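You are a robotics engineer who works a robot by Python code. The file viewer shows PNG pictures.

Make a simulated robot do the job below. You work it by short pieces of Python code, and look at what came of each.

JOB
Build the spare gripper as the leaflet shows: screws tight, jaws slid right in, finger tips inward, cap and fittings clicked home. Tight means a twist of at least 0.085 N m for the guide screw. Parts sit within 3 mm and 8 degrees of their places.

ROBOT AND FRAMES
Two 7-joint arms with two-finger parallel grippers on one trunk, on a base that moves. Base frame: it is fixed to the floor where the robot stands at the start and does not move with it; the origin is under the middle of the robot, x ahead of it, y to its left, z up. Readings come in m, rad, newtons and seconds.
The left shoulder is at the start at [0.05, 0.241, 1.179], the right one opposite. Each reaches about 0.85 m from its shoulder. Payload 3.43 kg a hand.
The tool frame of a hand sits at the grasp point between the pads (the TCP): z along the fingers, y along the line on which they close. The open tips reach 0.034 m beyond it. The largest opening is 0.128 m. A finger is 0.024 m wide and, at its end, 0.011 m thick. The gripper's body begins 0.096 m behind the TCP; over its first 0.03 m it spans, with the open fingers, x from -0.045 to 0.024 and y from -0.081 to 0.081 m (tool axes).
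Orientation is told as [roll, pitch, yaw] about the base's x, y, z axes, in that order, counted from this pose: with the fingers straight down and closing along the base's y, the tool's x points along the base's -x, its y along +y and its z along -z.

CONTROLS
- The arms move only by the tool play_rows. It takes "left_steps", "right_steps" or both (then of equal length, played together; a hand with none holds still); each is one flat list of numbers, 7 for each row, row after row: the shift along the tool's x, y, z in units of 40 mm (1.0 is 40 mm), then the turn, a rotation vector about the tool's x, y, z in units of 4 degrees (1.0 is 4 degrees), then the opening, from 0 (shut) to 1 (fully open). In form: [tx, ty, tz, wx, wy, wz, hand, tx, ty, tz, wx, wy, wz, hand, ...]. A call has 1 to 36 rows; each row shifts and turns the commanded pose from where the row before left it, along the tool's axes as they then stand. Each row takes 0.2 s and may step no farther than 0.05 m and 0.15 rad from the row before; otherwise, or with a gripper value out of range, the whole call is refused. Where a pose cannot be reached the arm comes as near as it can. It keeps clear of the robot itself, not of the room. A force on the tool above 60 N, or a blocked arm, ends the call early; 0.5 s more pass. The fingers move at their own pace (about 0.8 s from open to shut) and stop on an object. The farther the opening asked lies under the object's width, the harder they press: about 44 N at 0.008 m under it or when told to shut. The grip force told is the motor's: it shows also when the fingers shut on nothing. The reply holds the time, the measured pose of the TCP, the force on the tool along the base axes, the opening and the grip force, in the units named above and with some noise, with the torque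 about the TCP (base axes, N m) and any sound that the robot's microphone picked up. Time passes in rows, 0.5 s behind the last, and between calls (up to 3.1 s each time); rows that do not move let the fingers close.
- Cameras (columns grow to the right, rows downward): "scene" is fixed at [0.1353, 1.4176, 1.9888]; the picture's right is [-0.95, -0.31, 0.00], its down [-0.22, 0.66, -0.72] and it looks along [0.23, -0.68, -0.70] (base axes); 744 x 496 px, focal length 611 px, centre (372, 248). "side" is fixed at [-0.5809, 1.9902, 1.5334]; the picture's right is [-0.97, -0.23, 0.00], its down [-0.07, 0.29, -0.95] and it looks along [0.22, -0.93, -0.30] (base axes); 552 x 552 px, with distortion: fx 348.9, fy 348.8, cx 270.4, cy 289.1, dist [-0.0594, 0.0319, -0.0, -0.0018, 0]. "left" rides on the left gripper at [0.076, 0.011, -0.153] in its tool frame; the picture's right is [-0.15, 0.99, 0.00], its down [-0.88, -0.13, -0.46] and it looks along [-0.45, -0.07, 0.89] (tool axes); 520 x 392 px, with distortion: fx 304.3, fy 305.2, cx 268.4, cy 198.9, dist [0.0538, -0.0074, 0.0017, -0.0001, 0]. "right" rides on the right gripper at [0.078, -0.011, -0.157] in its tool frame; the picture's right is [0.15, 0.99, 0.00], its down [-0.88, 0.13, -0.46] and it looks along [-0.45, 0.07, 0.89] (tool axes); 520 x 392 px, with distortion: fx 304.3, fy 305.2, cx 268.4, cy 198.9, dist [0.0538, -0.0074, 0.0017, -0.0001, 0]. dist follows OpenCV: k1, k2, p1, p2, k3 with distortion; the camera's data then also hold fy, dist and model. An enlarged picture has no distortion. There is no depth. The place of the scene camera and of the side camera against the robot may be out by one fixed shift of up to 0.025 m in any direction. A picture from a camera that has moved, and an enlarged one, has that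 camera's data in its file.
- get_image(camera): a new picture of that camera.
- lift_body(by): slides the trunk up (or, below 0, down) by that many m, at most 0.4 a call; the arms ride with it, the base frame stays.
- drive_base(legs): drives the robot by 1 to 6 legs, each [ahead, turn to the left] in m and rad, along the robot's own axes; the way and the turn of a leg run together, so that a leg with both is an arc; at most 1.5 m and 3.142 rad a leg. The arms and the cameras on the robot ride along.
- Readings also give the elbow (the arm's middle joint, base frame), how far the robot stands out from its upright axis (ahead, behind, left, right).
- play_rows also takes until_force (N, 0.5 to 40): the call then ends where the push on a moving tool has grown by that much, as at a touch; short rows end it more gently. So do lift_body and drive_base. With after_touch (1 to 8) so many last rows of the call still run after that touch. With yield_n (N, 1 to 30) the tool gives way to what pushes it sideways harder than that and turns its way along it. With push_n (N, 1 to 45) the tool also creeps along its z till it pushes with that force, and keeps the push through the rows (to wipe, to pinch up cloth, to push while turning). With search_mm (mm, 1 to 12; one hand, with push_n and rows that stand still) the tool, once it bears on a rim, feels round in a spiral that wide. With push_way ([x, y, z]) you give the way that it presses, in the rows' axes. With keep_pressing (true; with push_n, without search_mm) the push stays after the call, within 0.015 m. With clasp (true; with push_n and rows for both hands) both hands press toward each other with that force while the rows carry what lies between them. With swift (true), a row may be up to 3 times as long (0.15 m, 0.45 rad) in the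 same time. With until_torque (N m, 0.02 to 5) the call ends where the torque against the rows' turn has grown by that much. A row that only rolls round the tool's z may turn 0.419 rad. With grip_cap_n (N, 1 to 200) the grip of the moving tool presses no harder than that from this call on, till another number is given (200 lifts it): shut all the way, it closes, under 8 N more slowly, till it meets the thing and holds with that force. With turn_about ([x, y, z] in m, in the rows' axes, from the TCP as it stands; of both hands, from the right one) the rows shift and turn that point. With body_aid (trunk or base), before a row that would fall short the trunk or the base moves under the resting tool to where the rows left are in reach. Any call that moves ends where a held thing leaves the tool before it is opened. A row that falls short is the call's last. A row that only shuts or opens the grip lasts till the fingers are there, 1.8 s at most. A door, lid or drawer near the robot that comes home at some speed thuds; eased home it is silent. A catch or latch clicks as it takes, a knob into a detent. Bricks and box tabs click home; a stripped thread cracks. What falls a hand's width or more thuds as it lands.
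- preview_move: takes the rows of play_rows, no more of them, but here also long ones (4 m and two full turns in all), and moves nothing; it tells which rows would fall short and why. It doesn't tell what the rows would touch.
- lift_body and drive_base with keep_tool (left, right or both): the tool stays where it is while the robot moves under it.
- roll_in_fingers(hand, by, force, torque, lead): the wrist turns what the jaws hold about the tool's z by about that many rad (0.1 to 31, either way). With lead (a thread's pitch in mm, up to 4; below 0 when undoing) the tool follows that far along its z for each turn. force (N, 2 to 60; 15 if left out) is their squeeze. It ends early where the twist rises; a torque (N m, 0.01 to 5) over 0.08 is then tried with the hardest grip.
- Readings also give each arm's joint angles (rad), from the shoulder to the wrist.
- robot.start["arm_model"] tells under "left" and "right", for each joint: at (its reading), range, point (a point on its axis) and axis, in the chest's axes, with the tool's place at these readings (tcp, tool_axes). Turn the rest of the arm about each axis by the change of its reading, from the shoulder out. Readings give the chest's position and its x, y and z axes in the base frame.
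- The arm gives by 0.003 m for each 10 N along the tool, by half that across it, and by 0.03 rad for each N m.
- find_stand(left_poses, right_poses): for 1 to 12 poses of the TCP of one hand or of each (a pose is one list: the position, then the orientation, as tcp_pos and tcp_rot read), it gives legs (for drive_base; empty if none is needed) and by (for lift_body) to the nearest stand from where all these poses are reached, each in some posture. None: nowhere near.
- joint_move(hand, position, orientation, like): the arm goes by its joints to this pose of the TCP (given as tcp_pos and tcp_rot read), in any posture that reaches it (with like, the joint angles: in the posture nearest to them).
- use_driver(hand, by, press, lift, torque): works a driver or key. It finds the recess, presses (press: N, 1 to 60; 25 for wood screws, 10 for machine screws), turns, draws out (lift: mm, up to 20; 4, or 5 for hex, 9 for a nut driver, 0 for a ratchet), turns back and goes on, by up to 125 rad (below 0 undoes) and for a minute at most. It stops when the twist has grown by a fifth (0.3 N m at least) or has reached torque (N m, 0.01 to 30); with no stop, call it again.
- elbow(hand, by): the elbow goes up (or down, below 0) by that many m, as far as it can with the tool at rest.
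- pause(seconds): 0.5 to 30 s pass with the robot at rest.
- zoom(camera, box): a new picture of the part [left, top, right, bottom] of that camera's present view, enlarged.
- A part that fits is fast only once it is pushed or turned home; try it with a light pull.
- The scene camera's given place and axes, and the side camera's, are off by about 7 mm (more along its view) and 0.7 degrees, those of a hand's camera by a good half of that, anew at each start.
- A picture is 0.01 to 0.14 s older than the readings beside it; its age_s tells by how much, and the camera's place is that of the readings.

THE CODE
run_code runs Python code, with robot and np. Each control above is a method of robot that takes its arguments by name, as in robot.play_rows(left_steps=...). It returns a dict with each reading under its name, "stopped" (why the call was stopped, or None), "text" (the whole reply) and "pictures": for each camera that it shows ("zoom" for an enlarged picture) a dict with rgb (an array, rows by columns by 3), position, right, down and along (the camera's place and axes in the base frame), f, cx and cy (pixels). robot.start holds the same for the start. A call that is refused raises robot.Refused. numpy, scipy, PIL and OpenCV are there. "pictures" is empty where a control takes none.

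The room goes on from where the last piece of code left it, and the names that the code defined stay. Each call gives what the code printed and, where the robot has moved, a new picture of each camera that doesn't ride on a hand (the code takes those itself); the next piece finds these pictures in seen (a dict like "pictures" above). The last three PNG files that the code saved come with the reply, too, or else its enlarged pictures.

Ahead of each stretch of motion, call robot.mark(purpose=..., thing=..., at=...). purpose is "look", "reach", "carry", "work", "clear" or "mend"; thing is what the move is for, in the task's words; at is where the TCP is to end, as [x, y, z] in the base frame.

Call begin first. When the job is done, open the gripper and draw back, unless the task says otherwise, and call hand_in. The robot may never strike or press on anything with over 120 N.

Request:
begin()

```text
The code runs in /workdir/runs/start0.
time_s: 0.0
left_tcp_pos: [0.3349, 0.1643, 1.0883]
left_tcp_rot: [-0.002, 0.0, 0.003]
left_wrist_force: [0.5, -0.4, -0.5]
left_ft_torque: [0.01, -0.03, -0.02]
left_gripper_width: 0.1282
left_finger_force: 0.1
left_joint angles: [1.778, 0.778, -1.272, 2.136, -1.196, 1.854, -1.703]
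left_elbow: [0.2792, 0.4461, 1.2313]
right_tcp_pos: [0.2733, -0.4087, 1.1083]
right_tcp_rot: [0.001, 0.0, 0.001]
right_wrist_force: [0.4, 0.7, 0.5]
right_ft_torque: [0.01, 0.03, 0.0]
right_gripper_width: 0.1277
right_finger_force: 0.1
right_joint angles: [0.527, 2.082, -0.199, 2.154, 2.145, -1.625, 0.412]
right_elbow: [-0.0076, -0.5128, 1.318]
trunk travel left (down, up): [-0.35, 0.051]
robot x, y, heading: [0.0013, -0.0002, 0.003]
stands out: [0.38, 0.28, 0.511, 0.585]
chest position: [0.0009, -0.0004, 1.1776]
chest axes: [[1.0, 0.0, 0.0], [0.0, 1.0, 0.0], [0.0, 0.0, 1.0]]
at 0 s; pictures: scene, side
```

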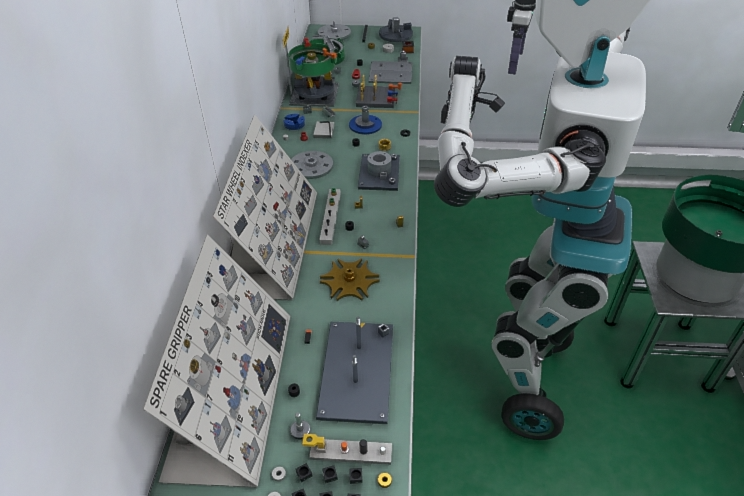

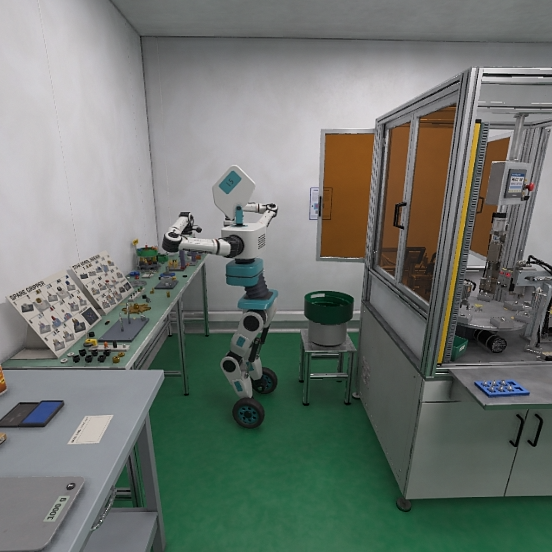

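```python
print(robot.start.keys())
print(robot.start['text'])
from PIL import Image
def save(p,name):
    Image.fromarray(np.asarray(p['rgb']).astype(np.uint8)).save(name)
r=robot.zoom(camera='scene',box=[135,225,315,495])
print(r.keys(), r['text'])
for k,v in r['pictures'].items(): print(k,{a:(b if a!='rgb' else b.shape) for a,b in v.items()})
r=robot.zoom(camera='scene',box=[255,300,435,495])
r=robot.zoom(camera='side',box=[0,260,180,380])
```

```text
dict_keys(['stopped', 'text', 'time_s', 'left_tcp_pos', 'left_tcp_rot', 'left_wrist_force', 'left_ft_torque', 'left_gripper_width', 'left_finger_force', 'left_joint angles', 'left_elbow', 'right_tcp_pos', 'right_tcp_rot', 'right_wrist_force', 'right_ft_torque', 'right_gripper_width', 'right_finger_force', 'right_joint angles', 'right_elbow', 'trunk travel left (down, up)', 'robot x, y, heading', 'stands out', 'chest position', 'chest axes', 'pictures', 'arm_model'])
time_s: 0.0
left_tcp_pos: [0.3349, 0.1643, 1.0883]
left_tcp_rot: [-0.002, 0.0, 0.003]
left_wrist_force: [0.5, -0.4, -0.5]
left_ft_torque: [0.01, -0.03, -0.02]
left_gripper_width: 0.1282
left_finger_force: 0.1
left_joint angles: [1.778, 0.778, -1.272, 2.136, -1.196, 1.854, -1.703]
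left_elbow: [0.2792, 0.4461, 1.2313]
right_tcp_pos: [0.2733, -0.4087, 1.1083]
right_tcp_rot: [0.001, 0.0, 0.001]
right_wrist_force: [0.4, 0.7, 0.5]
right_ft_torque: [0.01, 0.03, 0.0]
right_gripper_width: 0.1277
right_finger_force: 0.1
right_joint angles: [0.527, 2.082, -0.199, 2.154, 2.145, -1.625, 0.412]
right_elbow: [-0.0076, -0.5128, 1.318]
trunk travel left (down, up): [-0.35, 0.051]
robot x, y, heading: [0.0013, -0.0002, 0.003]
stands out: [0.38, 0.28, 0.511, 0.585]
chest position: [0.0009, -0.0004, 1.1776]
chest axes: [[1.0, 0.0, 0.0], [0.0, 1.0, 0.0], [0.0, 0.0, 1.0]]
dict_keys(['stopped', 'text', '1.84 times; it has an f, cx and cy of its own', 'pictures']) 1.84 times; it has an f, cx and cy of its own
zoom {'position': array([0.1353, 1.4176, 1.9888]), 'right': array([-0.9496, -0.3135,  0.    ]), 'down': array([-0.218 ,  0.6602, -0.7188]), 'along': array([ 0.2253, -0.6825, -0.6952]), 'f': 1122.6, 'cx': 642.0, 'cy': 42.3, 'age_s': 0.063, 'rgb': (496, 744, 3)}
at 0 s; pictures: 002_zoom.png, 003_zoom.png, 004_zoom.png
```

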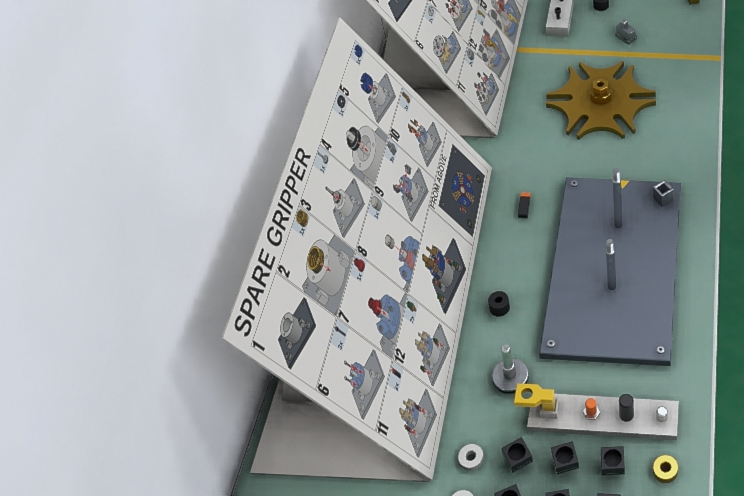

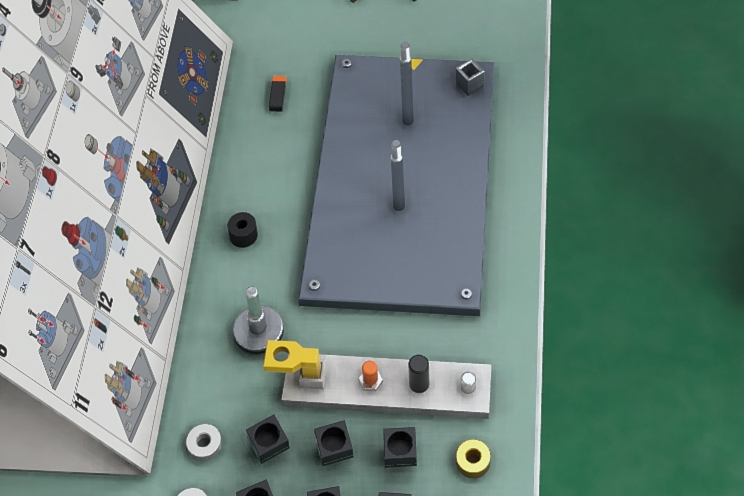

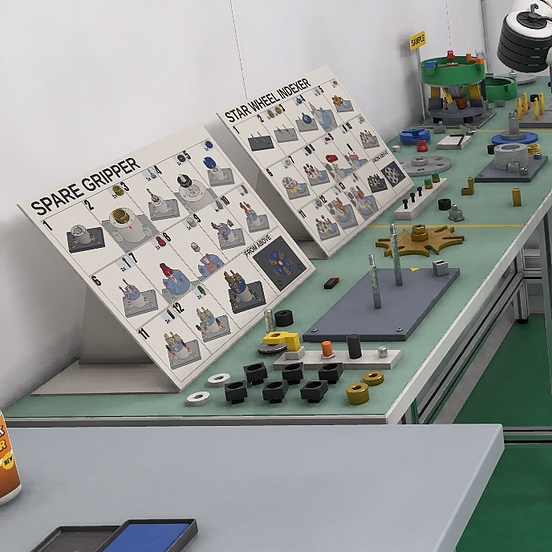

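```python
r=robot.zoom(camera='scene',box=[270,100,430,260])
r=robot.zoom(camera='scene',box=[270,10,430,120])
r=robot.zoom(camera='side',box=[5,265,105,365])
```

```text
at 0 s; pictures: 005_zoom.png, 006_zoom.png, 007_zoom.png
```

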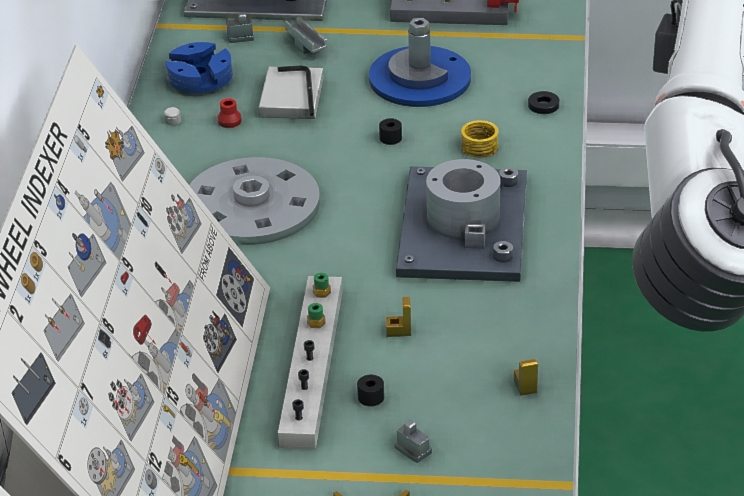

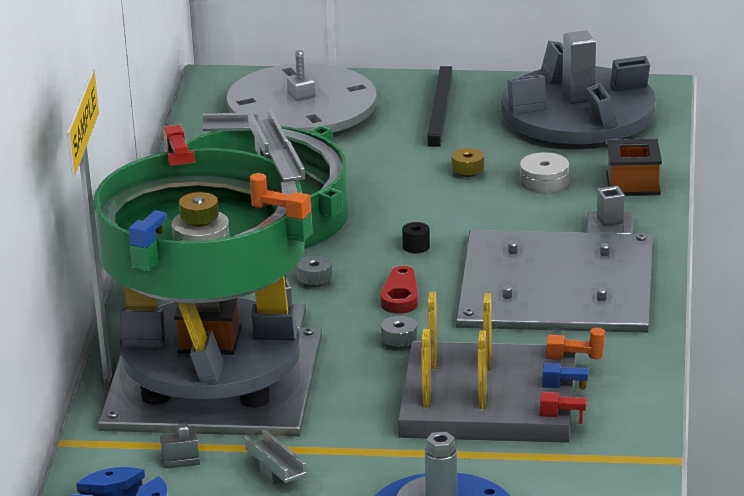

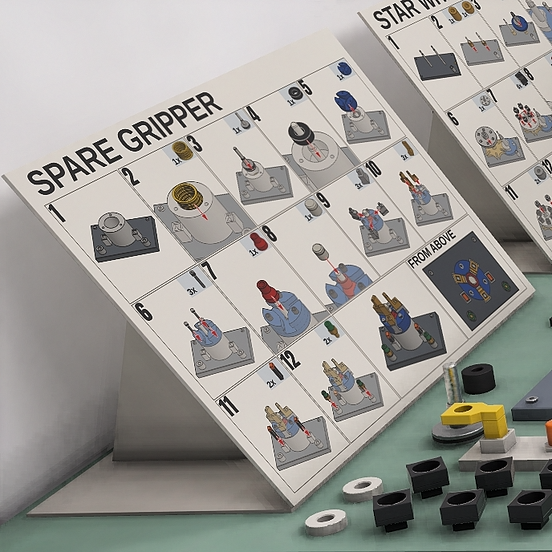

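```python
r=robot.get_image(camera='left'); save(r['pictures']['left'],'l.png')
r=robot.get_image(camera='right'); save(r['pictures']['right'],'r.png')
print(robot.start['arm_model'])
```

```text
{'left': {'at': [1.77867, 0.77911, -1.27287, 2.13698, -1.19485, 1.85337, -1.70431], 'range': [[-1.15192, 2.96706], [-0.40143, 2.56563], [-2.56563, 2.56563], [0.03491, 2.51327], [-2.86234, 2.86234], [-2.00713, 2.00713], [-3.00197, 3.00197]], 'point': [[0.05, 0.1767, 0.0], [0.05, 0.2411, 0.0], [0.1148, 0.3065, 0.0137], [0.2778, 0.4453, 0.054], [0.3084, 0.3586, 0.088], [0.3349, 0.1646, 0.1453], [0.3349, 0.1645, 0.0903]], 'axis': [[0.0, -1.0, 0.0], [-0.2064, 0.0, 0.9785], [-0.6963, -0.7026, -0.1469], [0.3991, -0.2089, -0.8928], [-0.13, 0.951, -0.2806], [0.9908, 0.1354, 0.0], [-0.0002, 0.0017, 1.0]], 'slides': [False, False, False, False, False, False, False], 'tcp': [0.335, 0.1642, -0.0907], 'tool_axes': [[-1.0, -0.0024, -0.0002], [-0.0024, 1.0, -0.0017], [0.0002, -0.0017, -1.0]]}, 'right': {'at': [0.52657, 2.082, -0.19844, 2.15321, 2.14431, -1.62508, 0.41172], 'range': [[-1.15192, 2.96706], [-0.40143, 2.56563], [-2.56563, 2.56563], [0.03491, 2.51327], [-2.86234, 2.86234], [-2.00713, 2.00713], [-3.00197, 3.00197]], 'point': [[0.05, -0.1768, 0.0], [0.05, -0.2412, 0.0], [0.0271, -0.3223, 0.0393], [-0.0076, -0.5134, 0.138], [0.0865, -0.4908, 0.1541], [0.2732, -0.4093, 0.1653], [0.2732, -0.4094, 0.1103]], 'axis': [[0.0, -1.0, 0.0], [-0.8645, 0.0, -0.5026], [-0.2459, -0.8721, 0.423], [-0.2593, 0.4797, 0.8383], [0.9153, 0.3991, 0.0548], [0.3997, -0.9167, 0.0009], [0.0009, -0.0006, -1.0]], 'slides': [False, False, False, False, False, False, False], 'tcp': [0.2734, -0.4095, -0.0707], 'tool_axes': [[-1.0, 0.0005, -0.0009], [0.0005, 1.0, -0.0006], [0.0009, -0.0006, -1.0]]}}
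at 0 s; pictures: l.png, r.png
```

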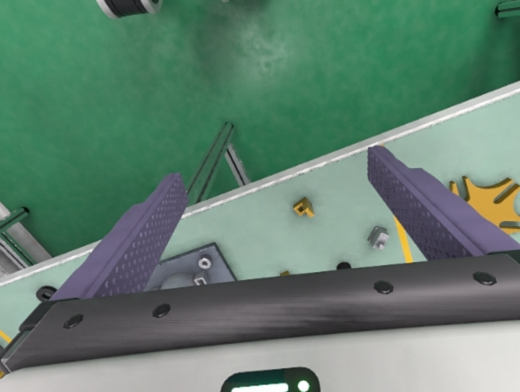

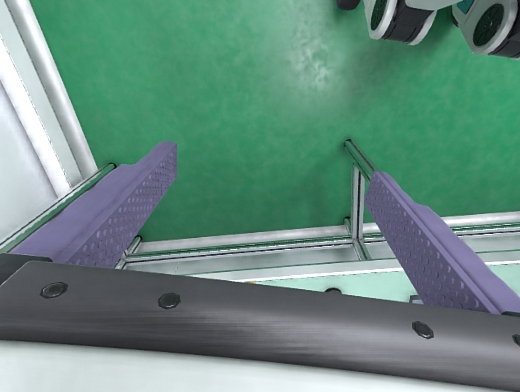

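```python
import cv2
def Z(cam,box):
    return robot.zoom(camera=cam,box=[int(b) for b in box])['pictures']['zoom']
def ray(p,u,v):
    fy=p.get('fy',p['f'])
    x=(u-p['cx'])/p['f']; y=(v-p['cy'])/fy
    if p.get('dist') is not None:
        K=np.array([[p['f'],0,p['cx']],[0,fy,p['cy']],[0,0,1.]])
        x,y=cv2.undistortPoints(np.array([[[u,v]]],float),K,np.array(p['dist'],float))[0,0]
    d=np.array(p['along'])+x*np.array(p['right'])+y*np.array(p['down'])
    return np.array(p['position'],float),d/np.linalg.norm(d)
def onz(p,u,v,z):
    o,d=ray(p,u,v); return o+d*(z-o[2])/d[2]
def proj(p,P):
    P=np.asarray(P,float); q=P-np.array(p['position'])
    x=q@np.array(p['right']); y=q@np.array(p['down']); z=q@np.array(p['along'])
    x=x/z;y=y/z
    if p.get('dist') is not None:
        k1,k2,p1,p2,k3=p['dist']; r2=x*x+y*y; s=1+k1*r2+k2*r2*r2+k3*r2**3
        x,y=x*s+2*p1*x*y+p2*(r2+2*x*x), y*s+p1*(r2+2*y*y)+2*p2*x*y
    return np.stack([p['f']*x+p['cx'],p.get('fy',p['f'])*y+p['cy']],-1)
def tri(obs):
    A=np.zeros((3,3));b=np.zeros(3);rs=[]
    for p,u,v in obs:
        o,d=ray(p,u,v);M=np.eye(3)-np.outer(d,d);A+=M;b+=M@o;rs.append((o,d))
    X=np.linalg.solve(A,b)
    return X,[float(np.linalg.norm(np.cross(X-o,d))) for o,d in rs]
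S0=robot.start['pictures']['scene']; D0=robot.start['pictures']['side']
print({k:v for k,v in D0.items() if k!='rgb'})
for nm,a,b in [('TL',(145,408),(5.5,296)),('TR',(208,235),(70,269)),('BR',(290,316),(102,314.5)),('BL',(257,485),(59,358))]:
    print(nm,tri([(S0,*a),(D0,*b)]))
# mosaic at 6x of scene
def mosaic(cam,x0,y0,nx,ny):
    ps=[]
    w,h=(124,82) if cam=='scene' else ((92,92) if cam=='side' else (86,65))
    for j in range(ny):
        for i in range(nx):
            ps.append(Z(cam,[x0+i*(w-6),y0+j*(h-6),x0+i*(w-6)+w,y0+j*(h-6)+h]))
    return ps
ms=mosaic('scene',140,230,2,4)
def rectify(ps,O,U,V,W,H):
    uu,vv=np.meshgrid((np.arange(W)+.5)/W,(np.arange(H)+.5)/H)
    P=O+uu[...,None]*U+vv[...,None]*V
    acc=np.zeros((H,W,3));wt=np.zeros((H,W))
    for p in ps:
        q=proj(p,P).astype(np.float32)
        im=np.asarray(p['rgb']);h,w=im.shape[:2]
        m=(q[...,0]>1)&(q[...,0]<w-2)&(q[...,1]>1)&(q[...,1]<h-2)
        o=cv2.remap(im,q[...,0],q[...,1],cv2.INTER_CUBIC)
        acc+=o*m[...,None];wt+=m
    return (acc/np.maximum(wt,1)[...,None]).astype(np.uint8)
```

```text
{'position': array([-0.5809,  1.9902,  1.5334]), 'right': array([-0.9721, -0.2344,  0.    ]), 'down': array([-0.0697,  0.289 , -0.9548]), 'along': array([ 0.2238, -0.9282, -0.2973]), 'f': 348.9, 'cx': 270.4, 'cy': 289.1, 'fy': 348.8, 'dist': array([-0.0594,  0.0319, -0.    , -0.0018,  0.    ]), 'model': 'radial', 'age_s': 0.105}
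TL (array([0.64637335, 1.04504696, 1.13299247]), [0.010515957087527998, 0.010515957087527852])
TR (array([0.74636222, 0.64172264, 1.12979238]), [0.002500325769703296, 0.002500325769703147])
BR (array([0.5974517 , 0.63197679, 0.90706157]), [0.006464005960553307, 0.006464005960553214])
BL (array([0.50628878, 1.00305909, 0.87291551]), [0.00813162493092556, 0.008131624930926047])
Traceback (most recent call last):
  File "code4", line 40, in <module>
    ms=mosaic('scene',140,230,2,4)
  File "code4", line 38, in mosaic
    ps.append(Z(cam,[x0+i*(w-6),y0+j*(h-6),x0+i*(w-6)+w,y0+j*(h-6)+h]))
              ~^^^^^^^^^^^^^^^^^^^^^^^^^^^^^^^^^^^^^^^^^^^^^^^^^^^^^^^
  File "code4", line 3, in Z
    return robot.zoom(camera=cam,box=[int(b) for b in box])['pictures']['zoom']
           ~~~~~~~~~~^^^^^^^^^^^^^^^^^^^^^^^^^^^^^^^^^^^^^^
Refused: 540 is not a number from 0 to 496
at 0 s; pictures: 013_zoom.png, 014_zoom.png, 015_zoom.png
```

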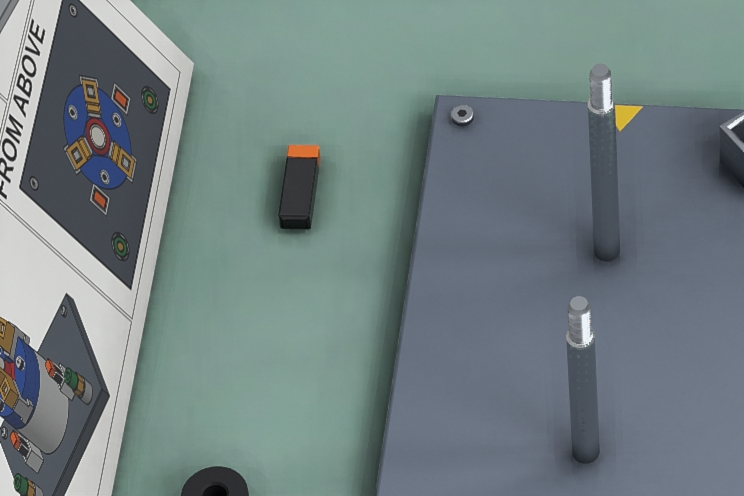

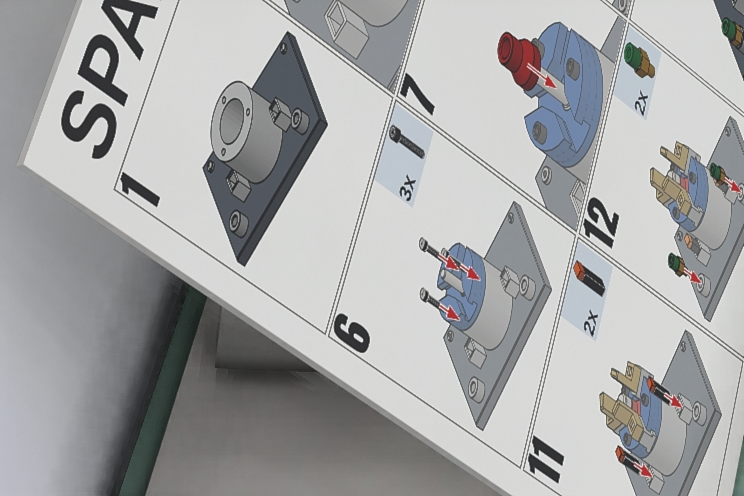

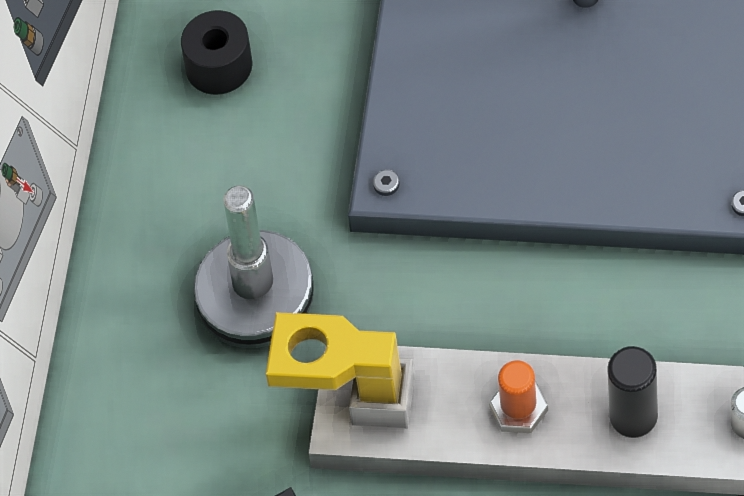

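```python
def mosaic(cam,x0,y0,nx,ny):
    ps=[]
    w,h,W,H=(124,82,744,496) if cam=='scene' else ((92,92,552,552) if cam=='side' else (86,65,520,392))
    for j in range(ny):
        for i in range(nx):
            x=min(x0+i*(w-6),W-w);y=min(y0+j*(h-6),H-h)
            ps.append(Z(cam,[x,y,x+w,y+h]))
    return ps
def rectify(ps,O,U,V,W,H):
    uu,vv=np.meshgrid((np.arange(W)+.5)/W,(np.arange(H)+.5)/H)
    P=O+uu[...,None]*U+vv[...,None]*V
    acc=np.zeros((H,W,3));wt=np.zeros((H,W))
    for p in ps:
        q=proj(p,P).astype(np.float32)
        im=np.asarray(p['rgb']);h,w=im.shape[:2]
        m=(q[...,0]>1)&(q[...,0]<w-2)&(q[...,1]>1)&(q[...,1]<h-2)
        o=cv2.remap(im,q[...,0],q[...,1],cv2.INTER_CUBIC)
        acc+=o*m[...,None];wt+=m
    return (acc/np.maximum(wt,1)[...,None]).astype(np.uint8)
ms=mosaic('scene',140,230,2,4)
def homrect(ps,p0,cs,W,H):
    Hm=cv2.getPerspectiveTransform(np.float32([[0,0],[W,0],[W,H],[0,H]]),np.float32(cs))
    uu,vv=np.meshgrid(np.arange(W),np.arange(H))
    q=np.stack([uu,vv,np.ones_like(uu)],-1)@Hm.T; q=q[...,:2]/q[...,2:]
    P=np.array(p0['position'])+np.array(p0['along'])+((q[...,0]-p0['cx'])/p0['f'])[...,None]*np.array(p0['right'])+((q[...,1]-p0['cy'])/p0['f'])[...,None]*np.array(p0['down'])
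    acc=np.zeros((H,W,3));wt=np.zeros((H,W))
    for p in ps:
        q=proj(p,P).astype(np.float32)
        im=np.asarray(p['rgb']);h,w=im.shape[:2]
        m=(q[...,0]>1)&(q[...,0]<w-2)&(q[...,1]>1)&(q[...,1]<h-2)
        o=cv2.remap(im,q[...,0],q[...,1],cv2.INTER_CUBIC)
        acc+=o*m[...,None];wt+=m
    return (acc/np.maximum(wt,1)[...,None]).astype(np.uint8)
LF=homrect(ms,S0,[(144,409),(208,235),(291,316),(257,486)],2400,1700)
Image.fromarray(LF[200:720]).save('a.png');Image.fromarray(LF[660:1200]).save('b.png');Image.fromarray(LF[1130:]).save('c.png')
```

```text
at 0 s; pictures: none, as the robot has not moved
```

View /workdir/runs/start0/a.png

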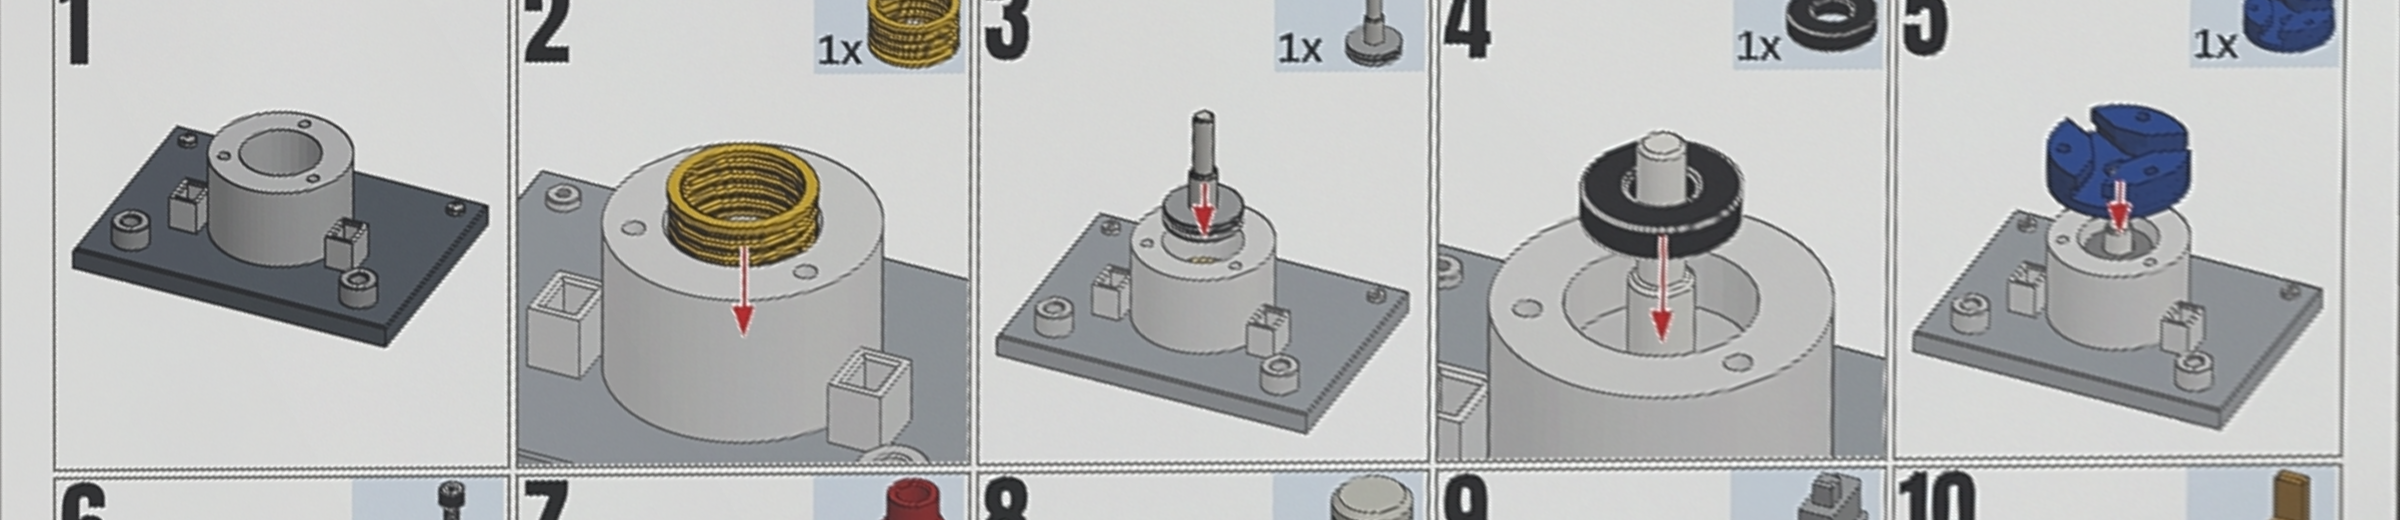

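View /workdir/runs/start0/b.png

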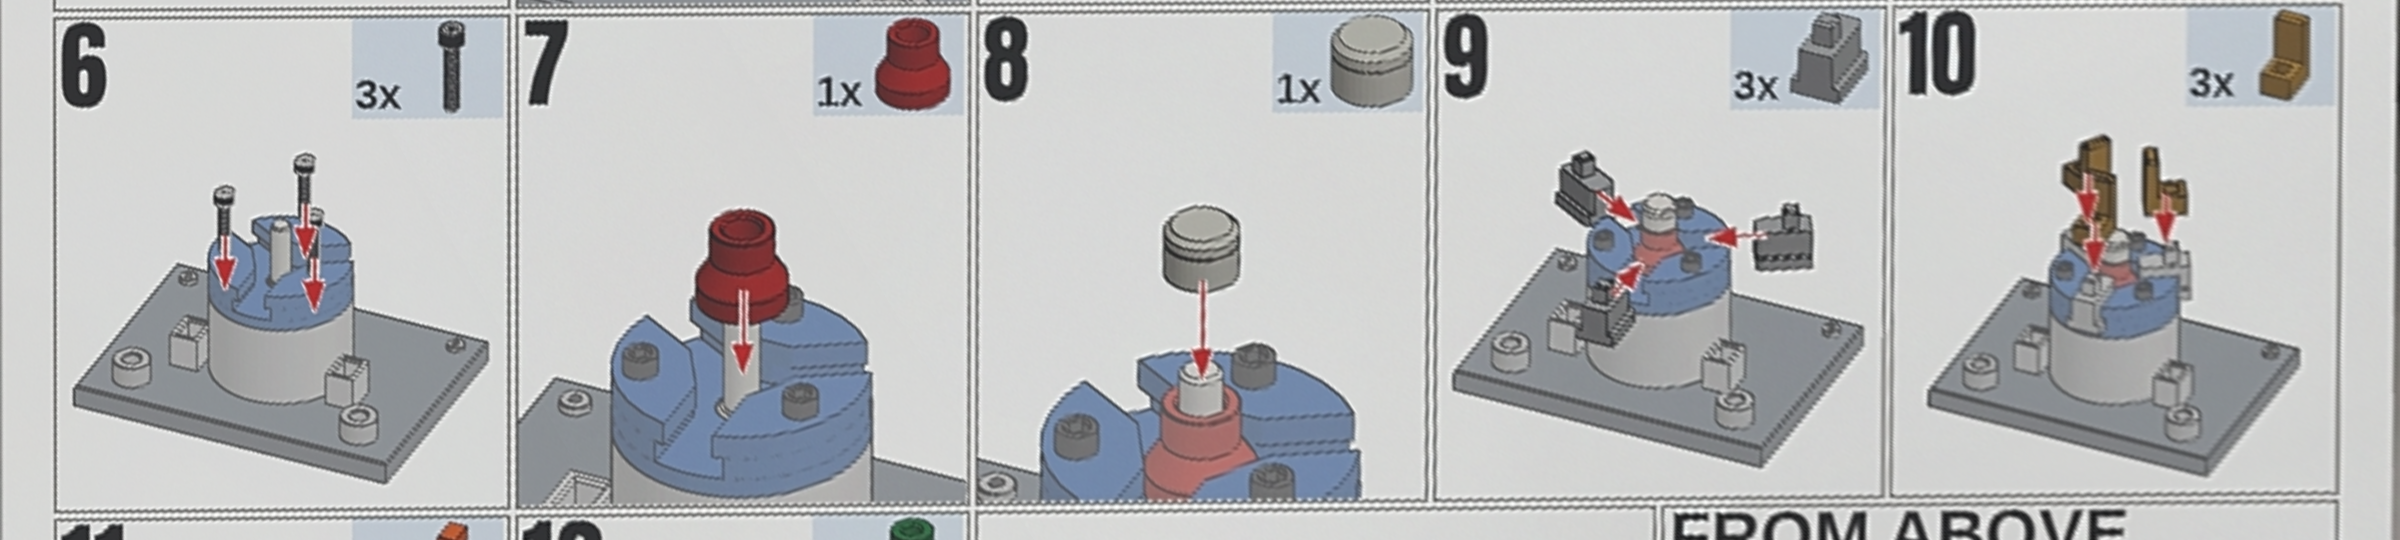

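View /workdir/runs/start0/c.png

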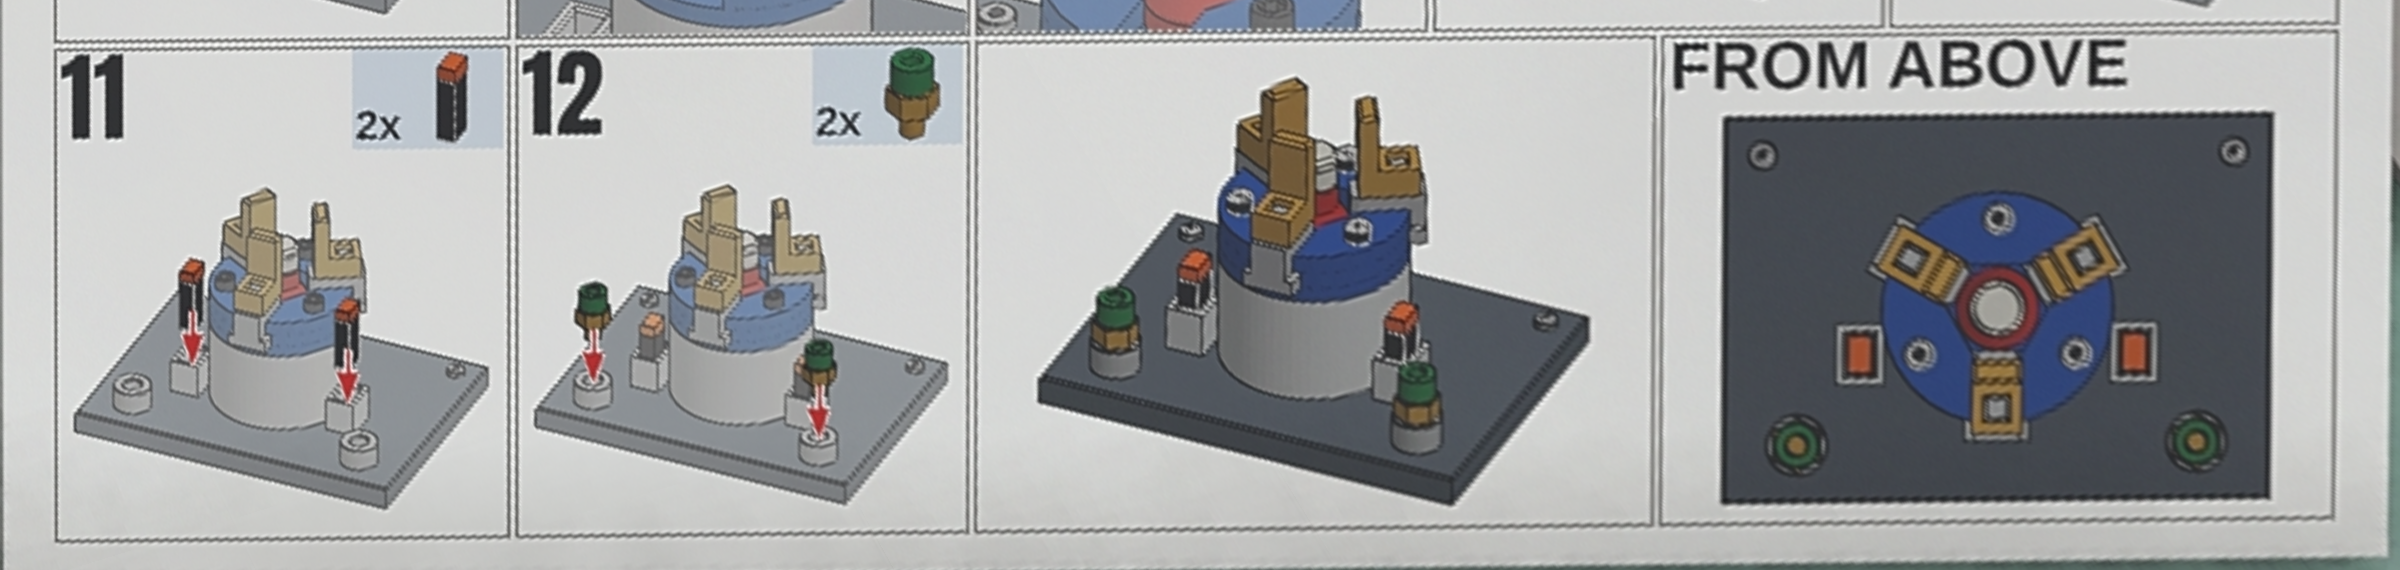

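```python
za=Z('scene',[270,95,350,148]); zb=Z('scene',[340,95,420,148]); zc=Z('scene',[345,140,425,193])
save(za,'a1.png');save(zb,'a2.png');save(zc,'a3.png')
```

```text
at 0 s; pictures: a1.png, a2.png, a3.png
```

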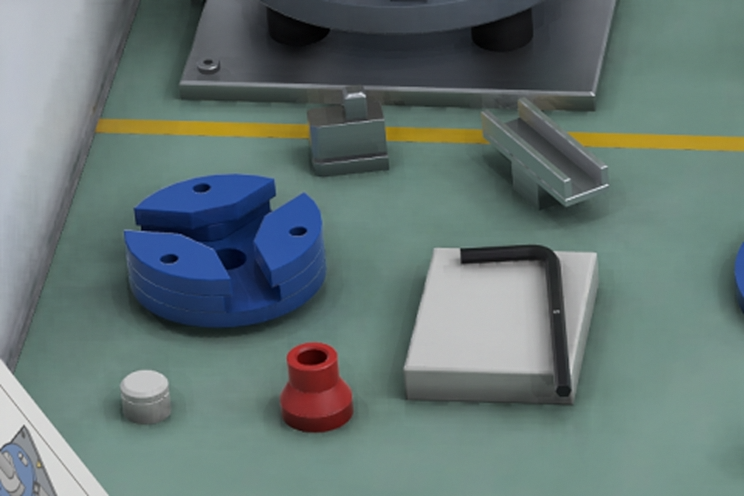

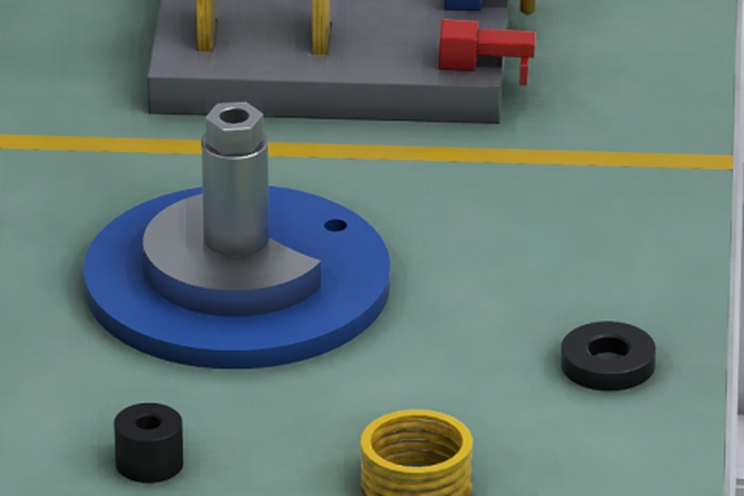

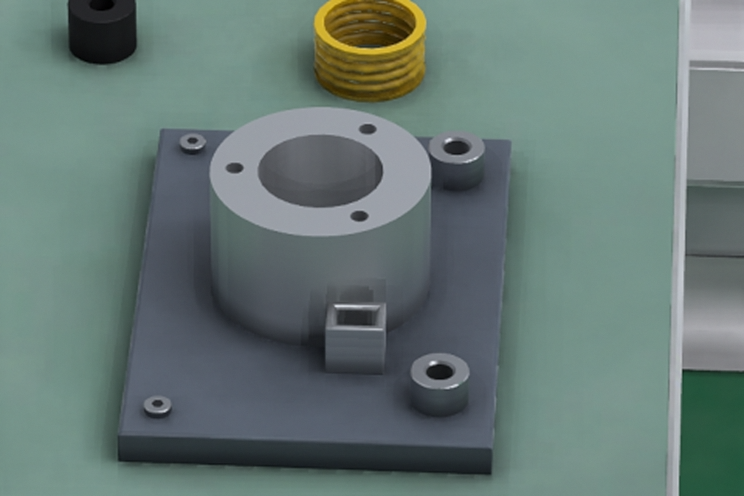

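```python
zd=Z('scene',[300,180,400,247]); ze=Z('scene',[340,190,420,260]); zf=Z('side',[110,260,190,340])
save(zd,'b1.png');save(ze,'b2.png');save(zf,'b3.png')
```

```text
at 0 s; pictures: b1.png, b2.png, b3.png
```

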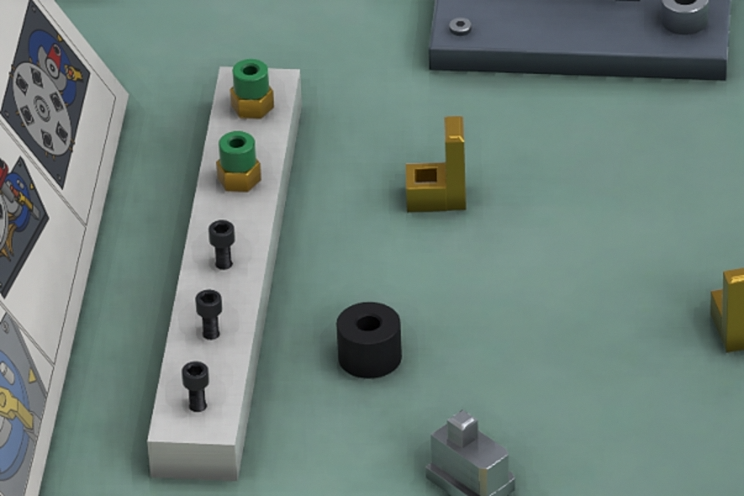

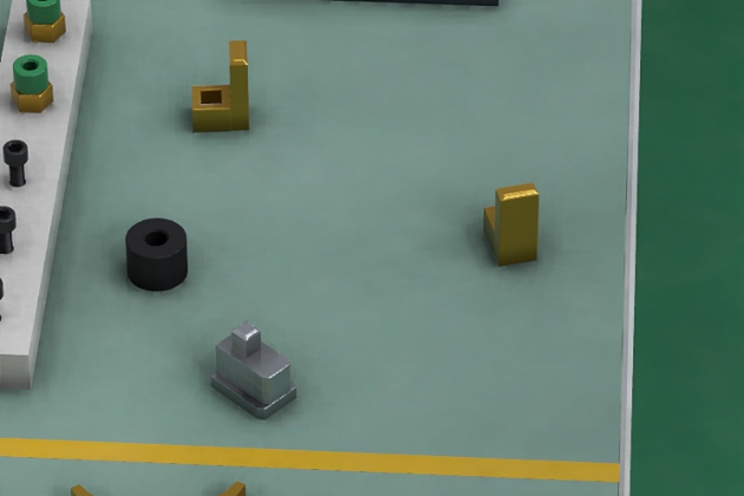

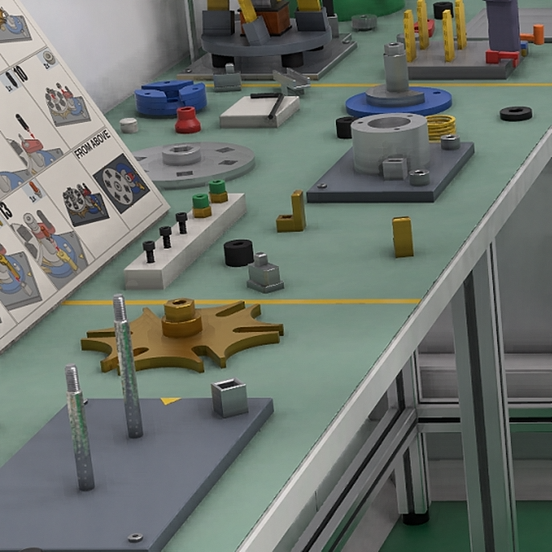

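```python
save(Z('side',[50,315,142,375]),'c1.png'); save(Z('side',[120,230,212,300]),'c2.png'); save(Z('scene',[275,15,365,75]),'c3.png')
```

```text
at 0 s; pictures: c1.png, c2.png, c3.png
```

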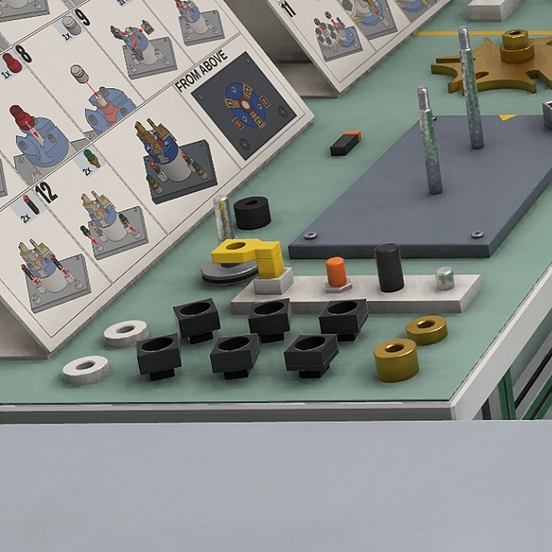

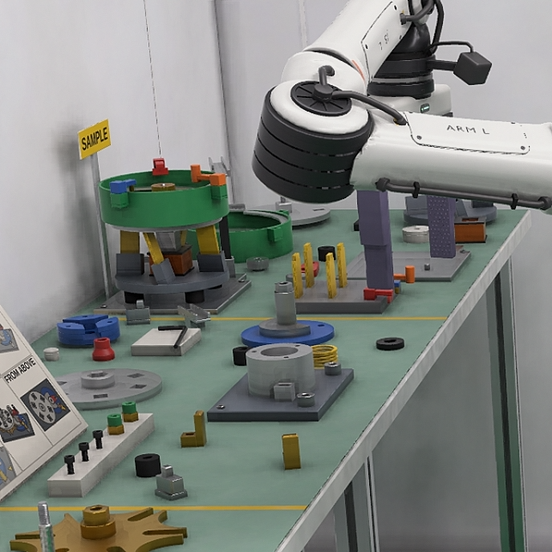

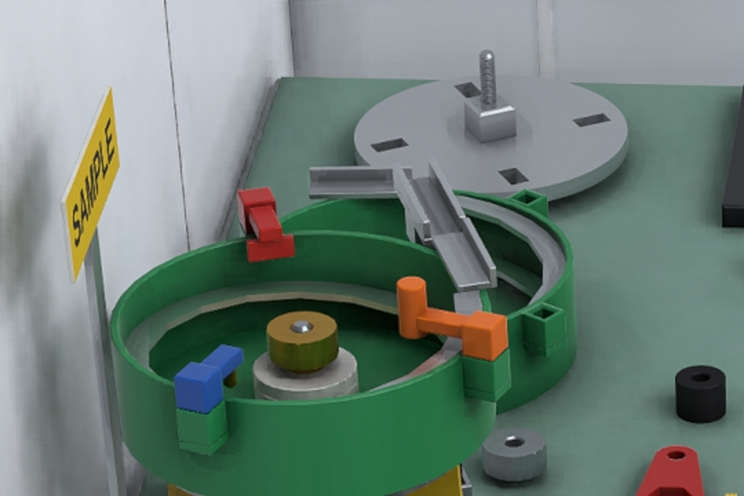

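```python
save(Z('scene',[340,10,430,70]),'d1.png'); save(Z('scene',[340,55,430,115]),'d2.png'); save(Z('scene',[255,415,420,496]),'d3.png')
```

```text
at 0 s; pictures: d1.png, d2.png, d3.png
```

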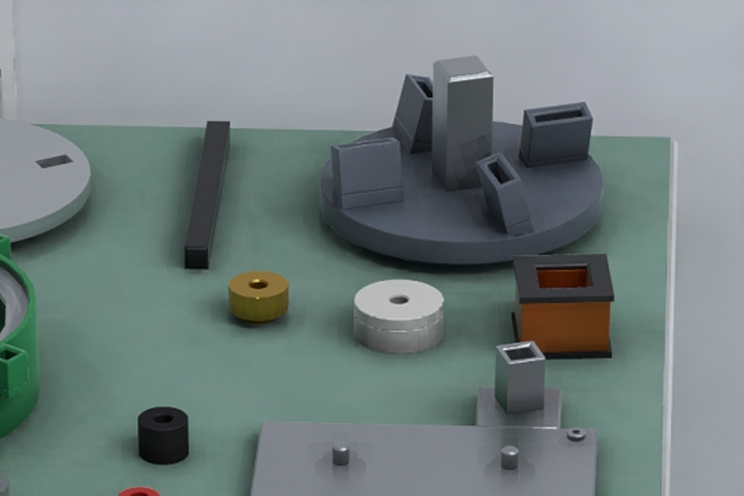

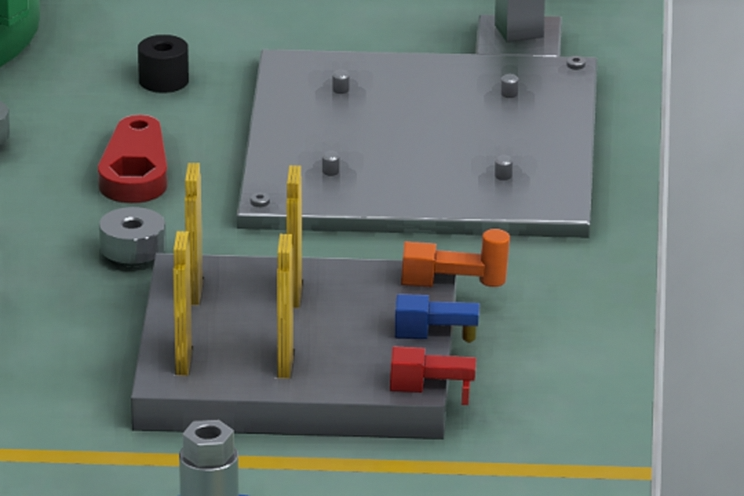

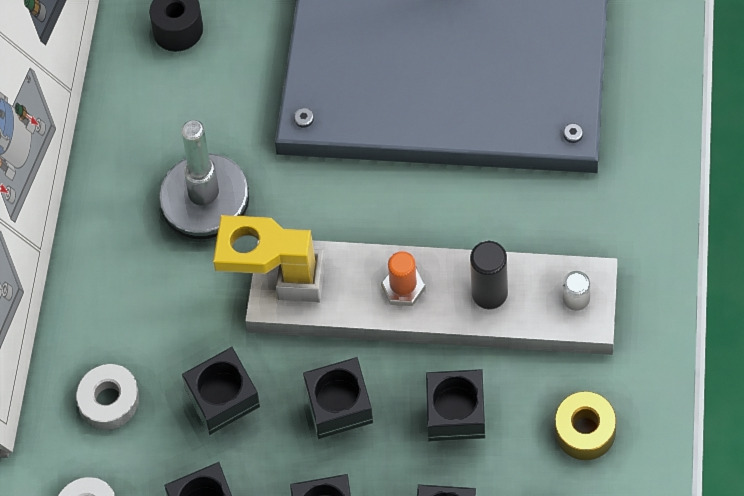

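```python
zs=Z('side',[110,260,190,340])
L0=robot.get_image(camera='left')['pictures']['left']
print({k:v for k,v in L0.items() if k!='rgb'})
# housing bore centre, holes
print('bore',tri([(zc,320,171),(zs,389,122)]))
print('plate c1',tri([(zc,118,435),(zs,307,192)]))
print('plate c2',tri([(zc,493,447),(zs,433,194)]))
print('finger tip top',tri([(ze,517,189),(zs,402,218)]))
print('yellow line',tri([(ze,619,473),(zs,419,302)]))
lz=Z('left',[270,170,420,280]); save(lz,'e1.png')
lz2=Z('left',[140,210,280,310]); save(lz2,'e2.png')
```

```text
{'position': array([0.2606, 0.1741, 1.2407]), 'right': array([ 0.1446,  0.9895, -0.0013]), 'down': array([ 0.8802, -0.1281,  0.4569]), 'along': array([ 0.4519, -0.0672, -0.8895]), 'f': 304.3, 'cx': 268.4, 'cy': 198.9, 'fy': 305.2, 'dist': array([ 0.0538, -0.0074,  0.0017, -0.0001,  0.    ]), 'model': 'radial', 'age_s': 0.046}
bore (array([0.57664108, 0.0350113 , 0.94079945]), [0.00849847157498498, 0.008498471574984762])
plate c1 (array([0.61279132, 0.1258599 , 0.89559762]), [0.008841908605203327, 0.00884190860520324])
plate c2 (array([0.5028732 , 0.09229426, 0.89227575]), [0.009565331483857542, 0.009565331483857405])
finger tip top (array([0.4533224 , 0.23531334, 0.91615468]), [0.008300150950819995, 0.008300150950819981])
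yellow line (array([0.38543591, 0.3338266 , 0.87961358]), [0.009079414148039033, 0.009079414148038882])
at 0 s; pictures: e1.png, e2.png
```

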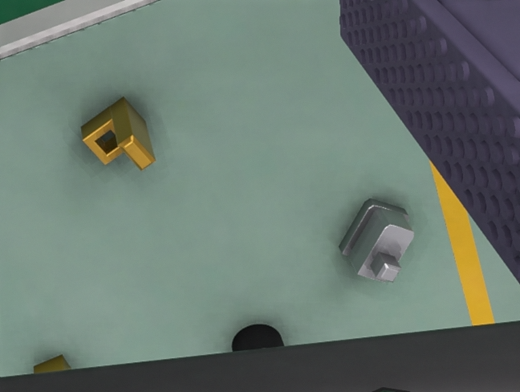

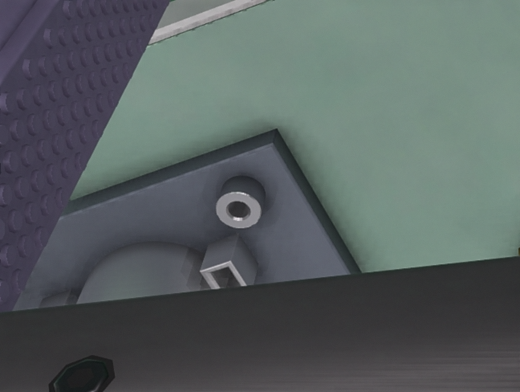

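```python
print('port top',tri([(zc,440,371),(lz2,238,210)]))
print('plate c2 top',tri([(zc,493,447),(lz2,274,141)]))
print('jaw stub',tri([(ze,246,331),(lz,386,273)]))
print('finger tip',tri([(ze,517,189),(lz,143,157)]))
mb=mosaic('scene',255,15,2,7)
ea=np.array([0.9496,0.3135,0]); eb=np.array([-0.3135,0.9496,0])
for nm,uv in [('edge far',(421,27)),('edge mid',(416,257)),('edge near',(410,495)),('back far',(311,25))]:
    print(nm,onz(S0,*uv,0.87))
```

```text
port top (array([0.52826907, 0.04133629, 0.88729023]), [0.002477475941889119, 0.002477475941889272])
plate c2 top (array([0.50563977, 0.05893787, 0.87588029]), [0.00280831703274842, 0.0028083170327484366])
jaw stub (array([0.53657178, 0.29502661, 0.88251051]), [0.004596731401939675, 0.004596731401939782])
finger tip (array([0.45937583, 0.20055332, 0.89607796]), [0.005048888209613951, 0.005048888209613953])
edge far [ 0.72135731 -1.01507818  0.87      ]
edge mid [0.37896945 0.31534434 0.87      ]
edge near [0.22398605 0.92370842 0.87      ]
back far [ 1.16814704 -0.8880396   0.87      ]
at 0 s; pictures: 051_zoom.png, 052_zoom.png, 053_zoom.png
```

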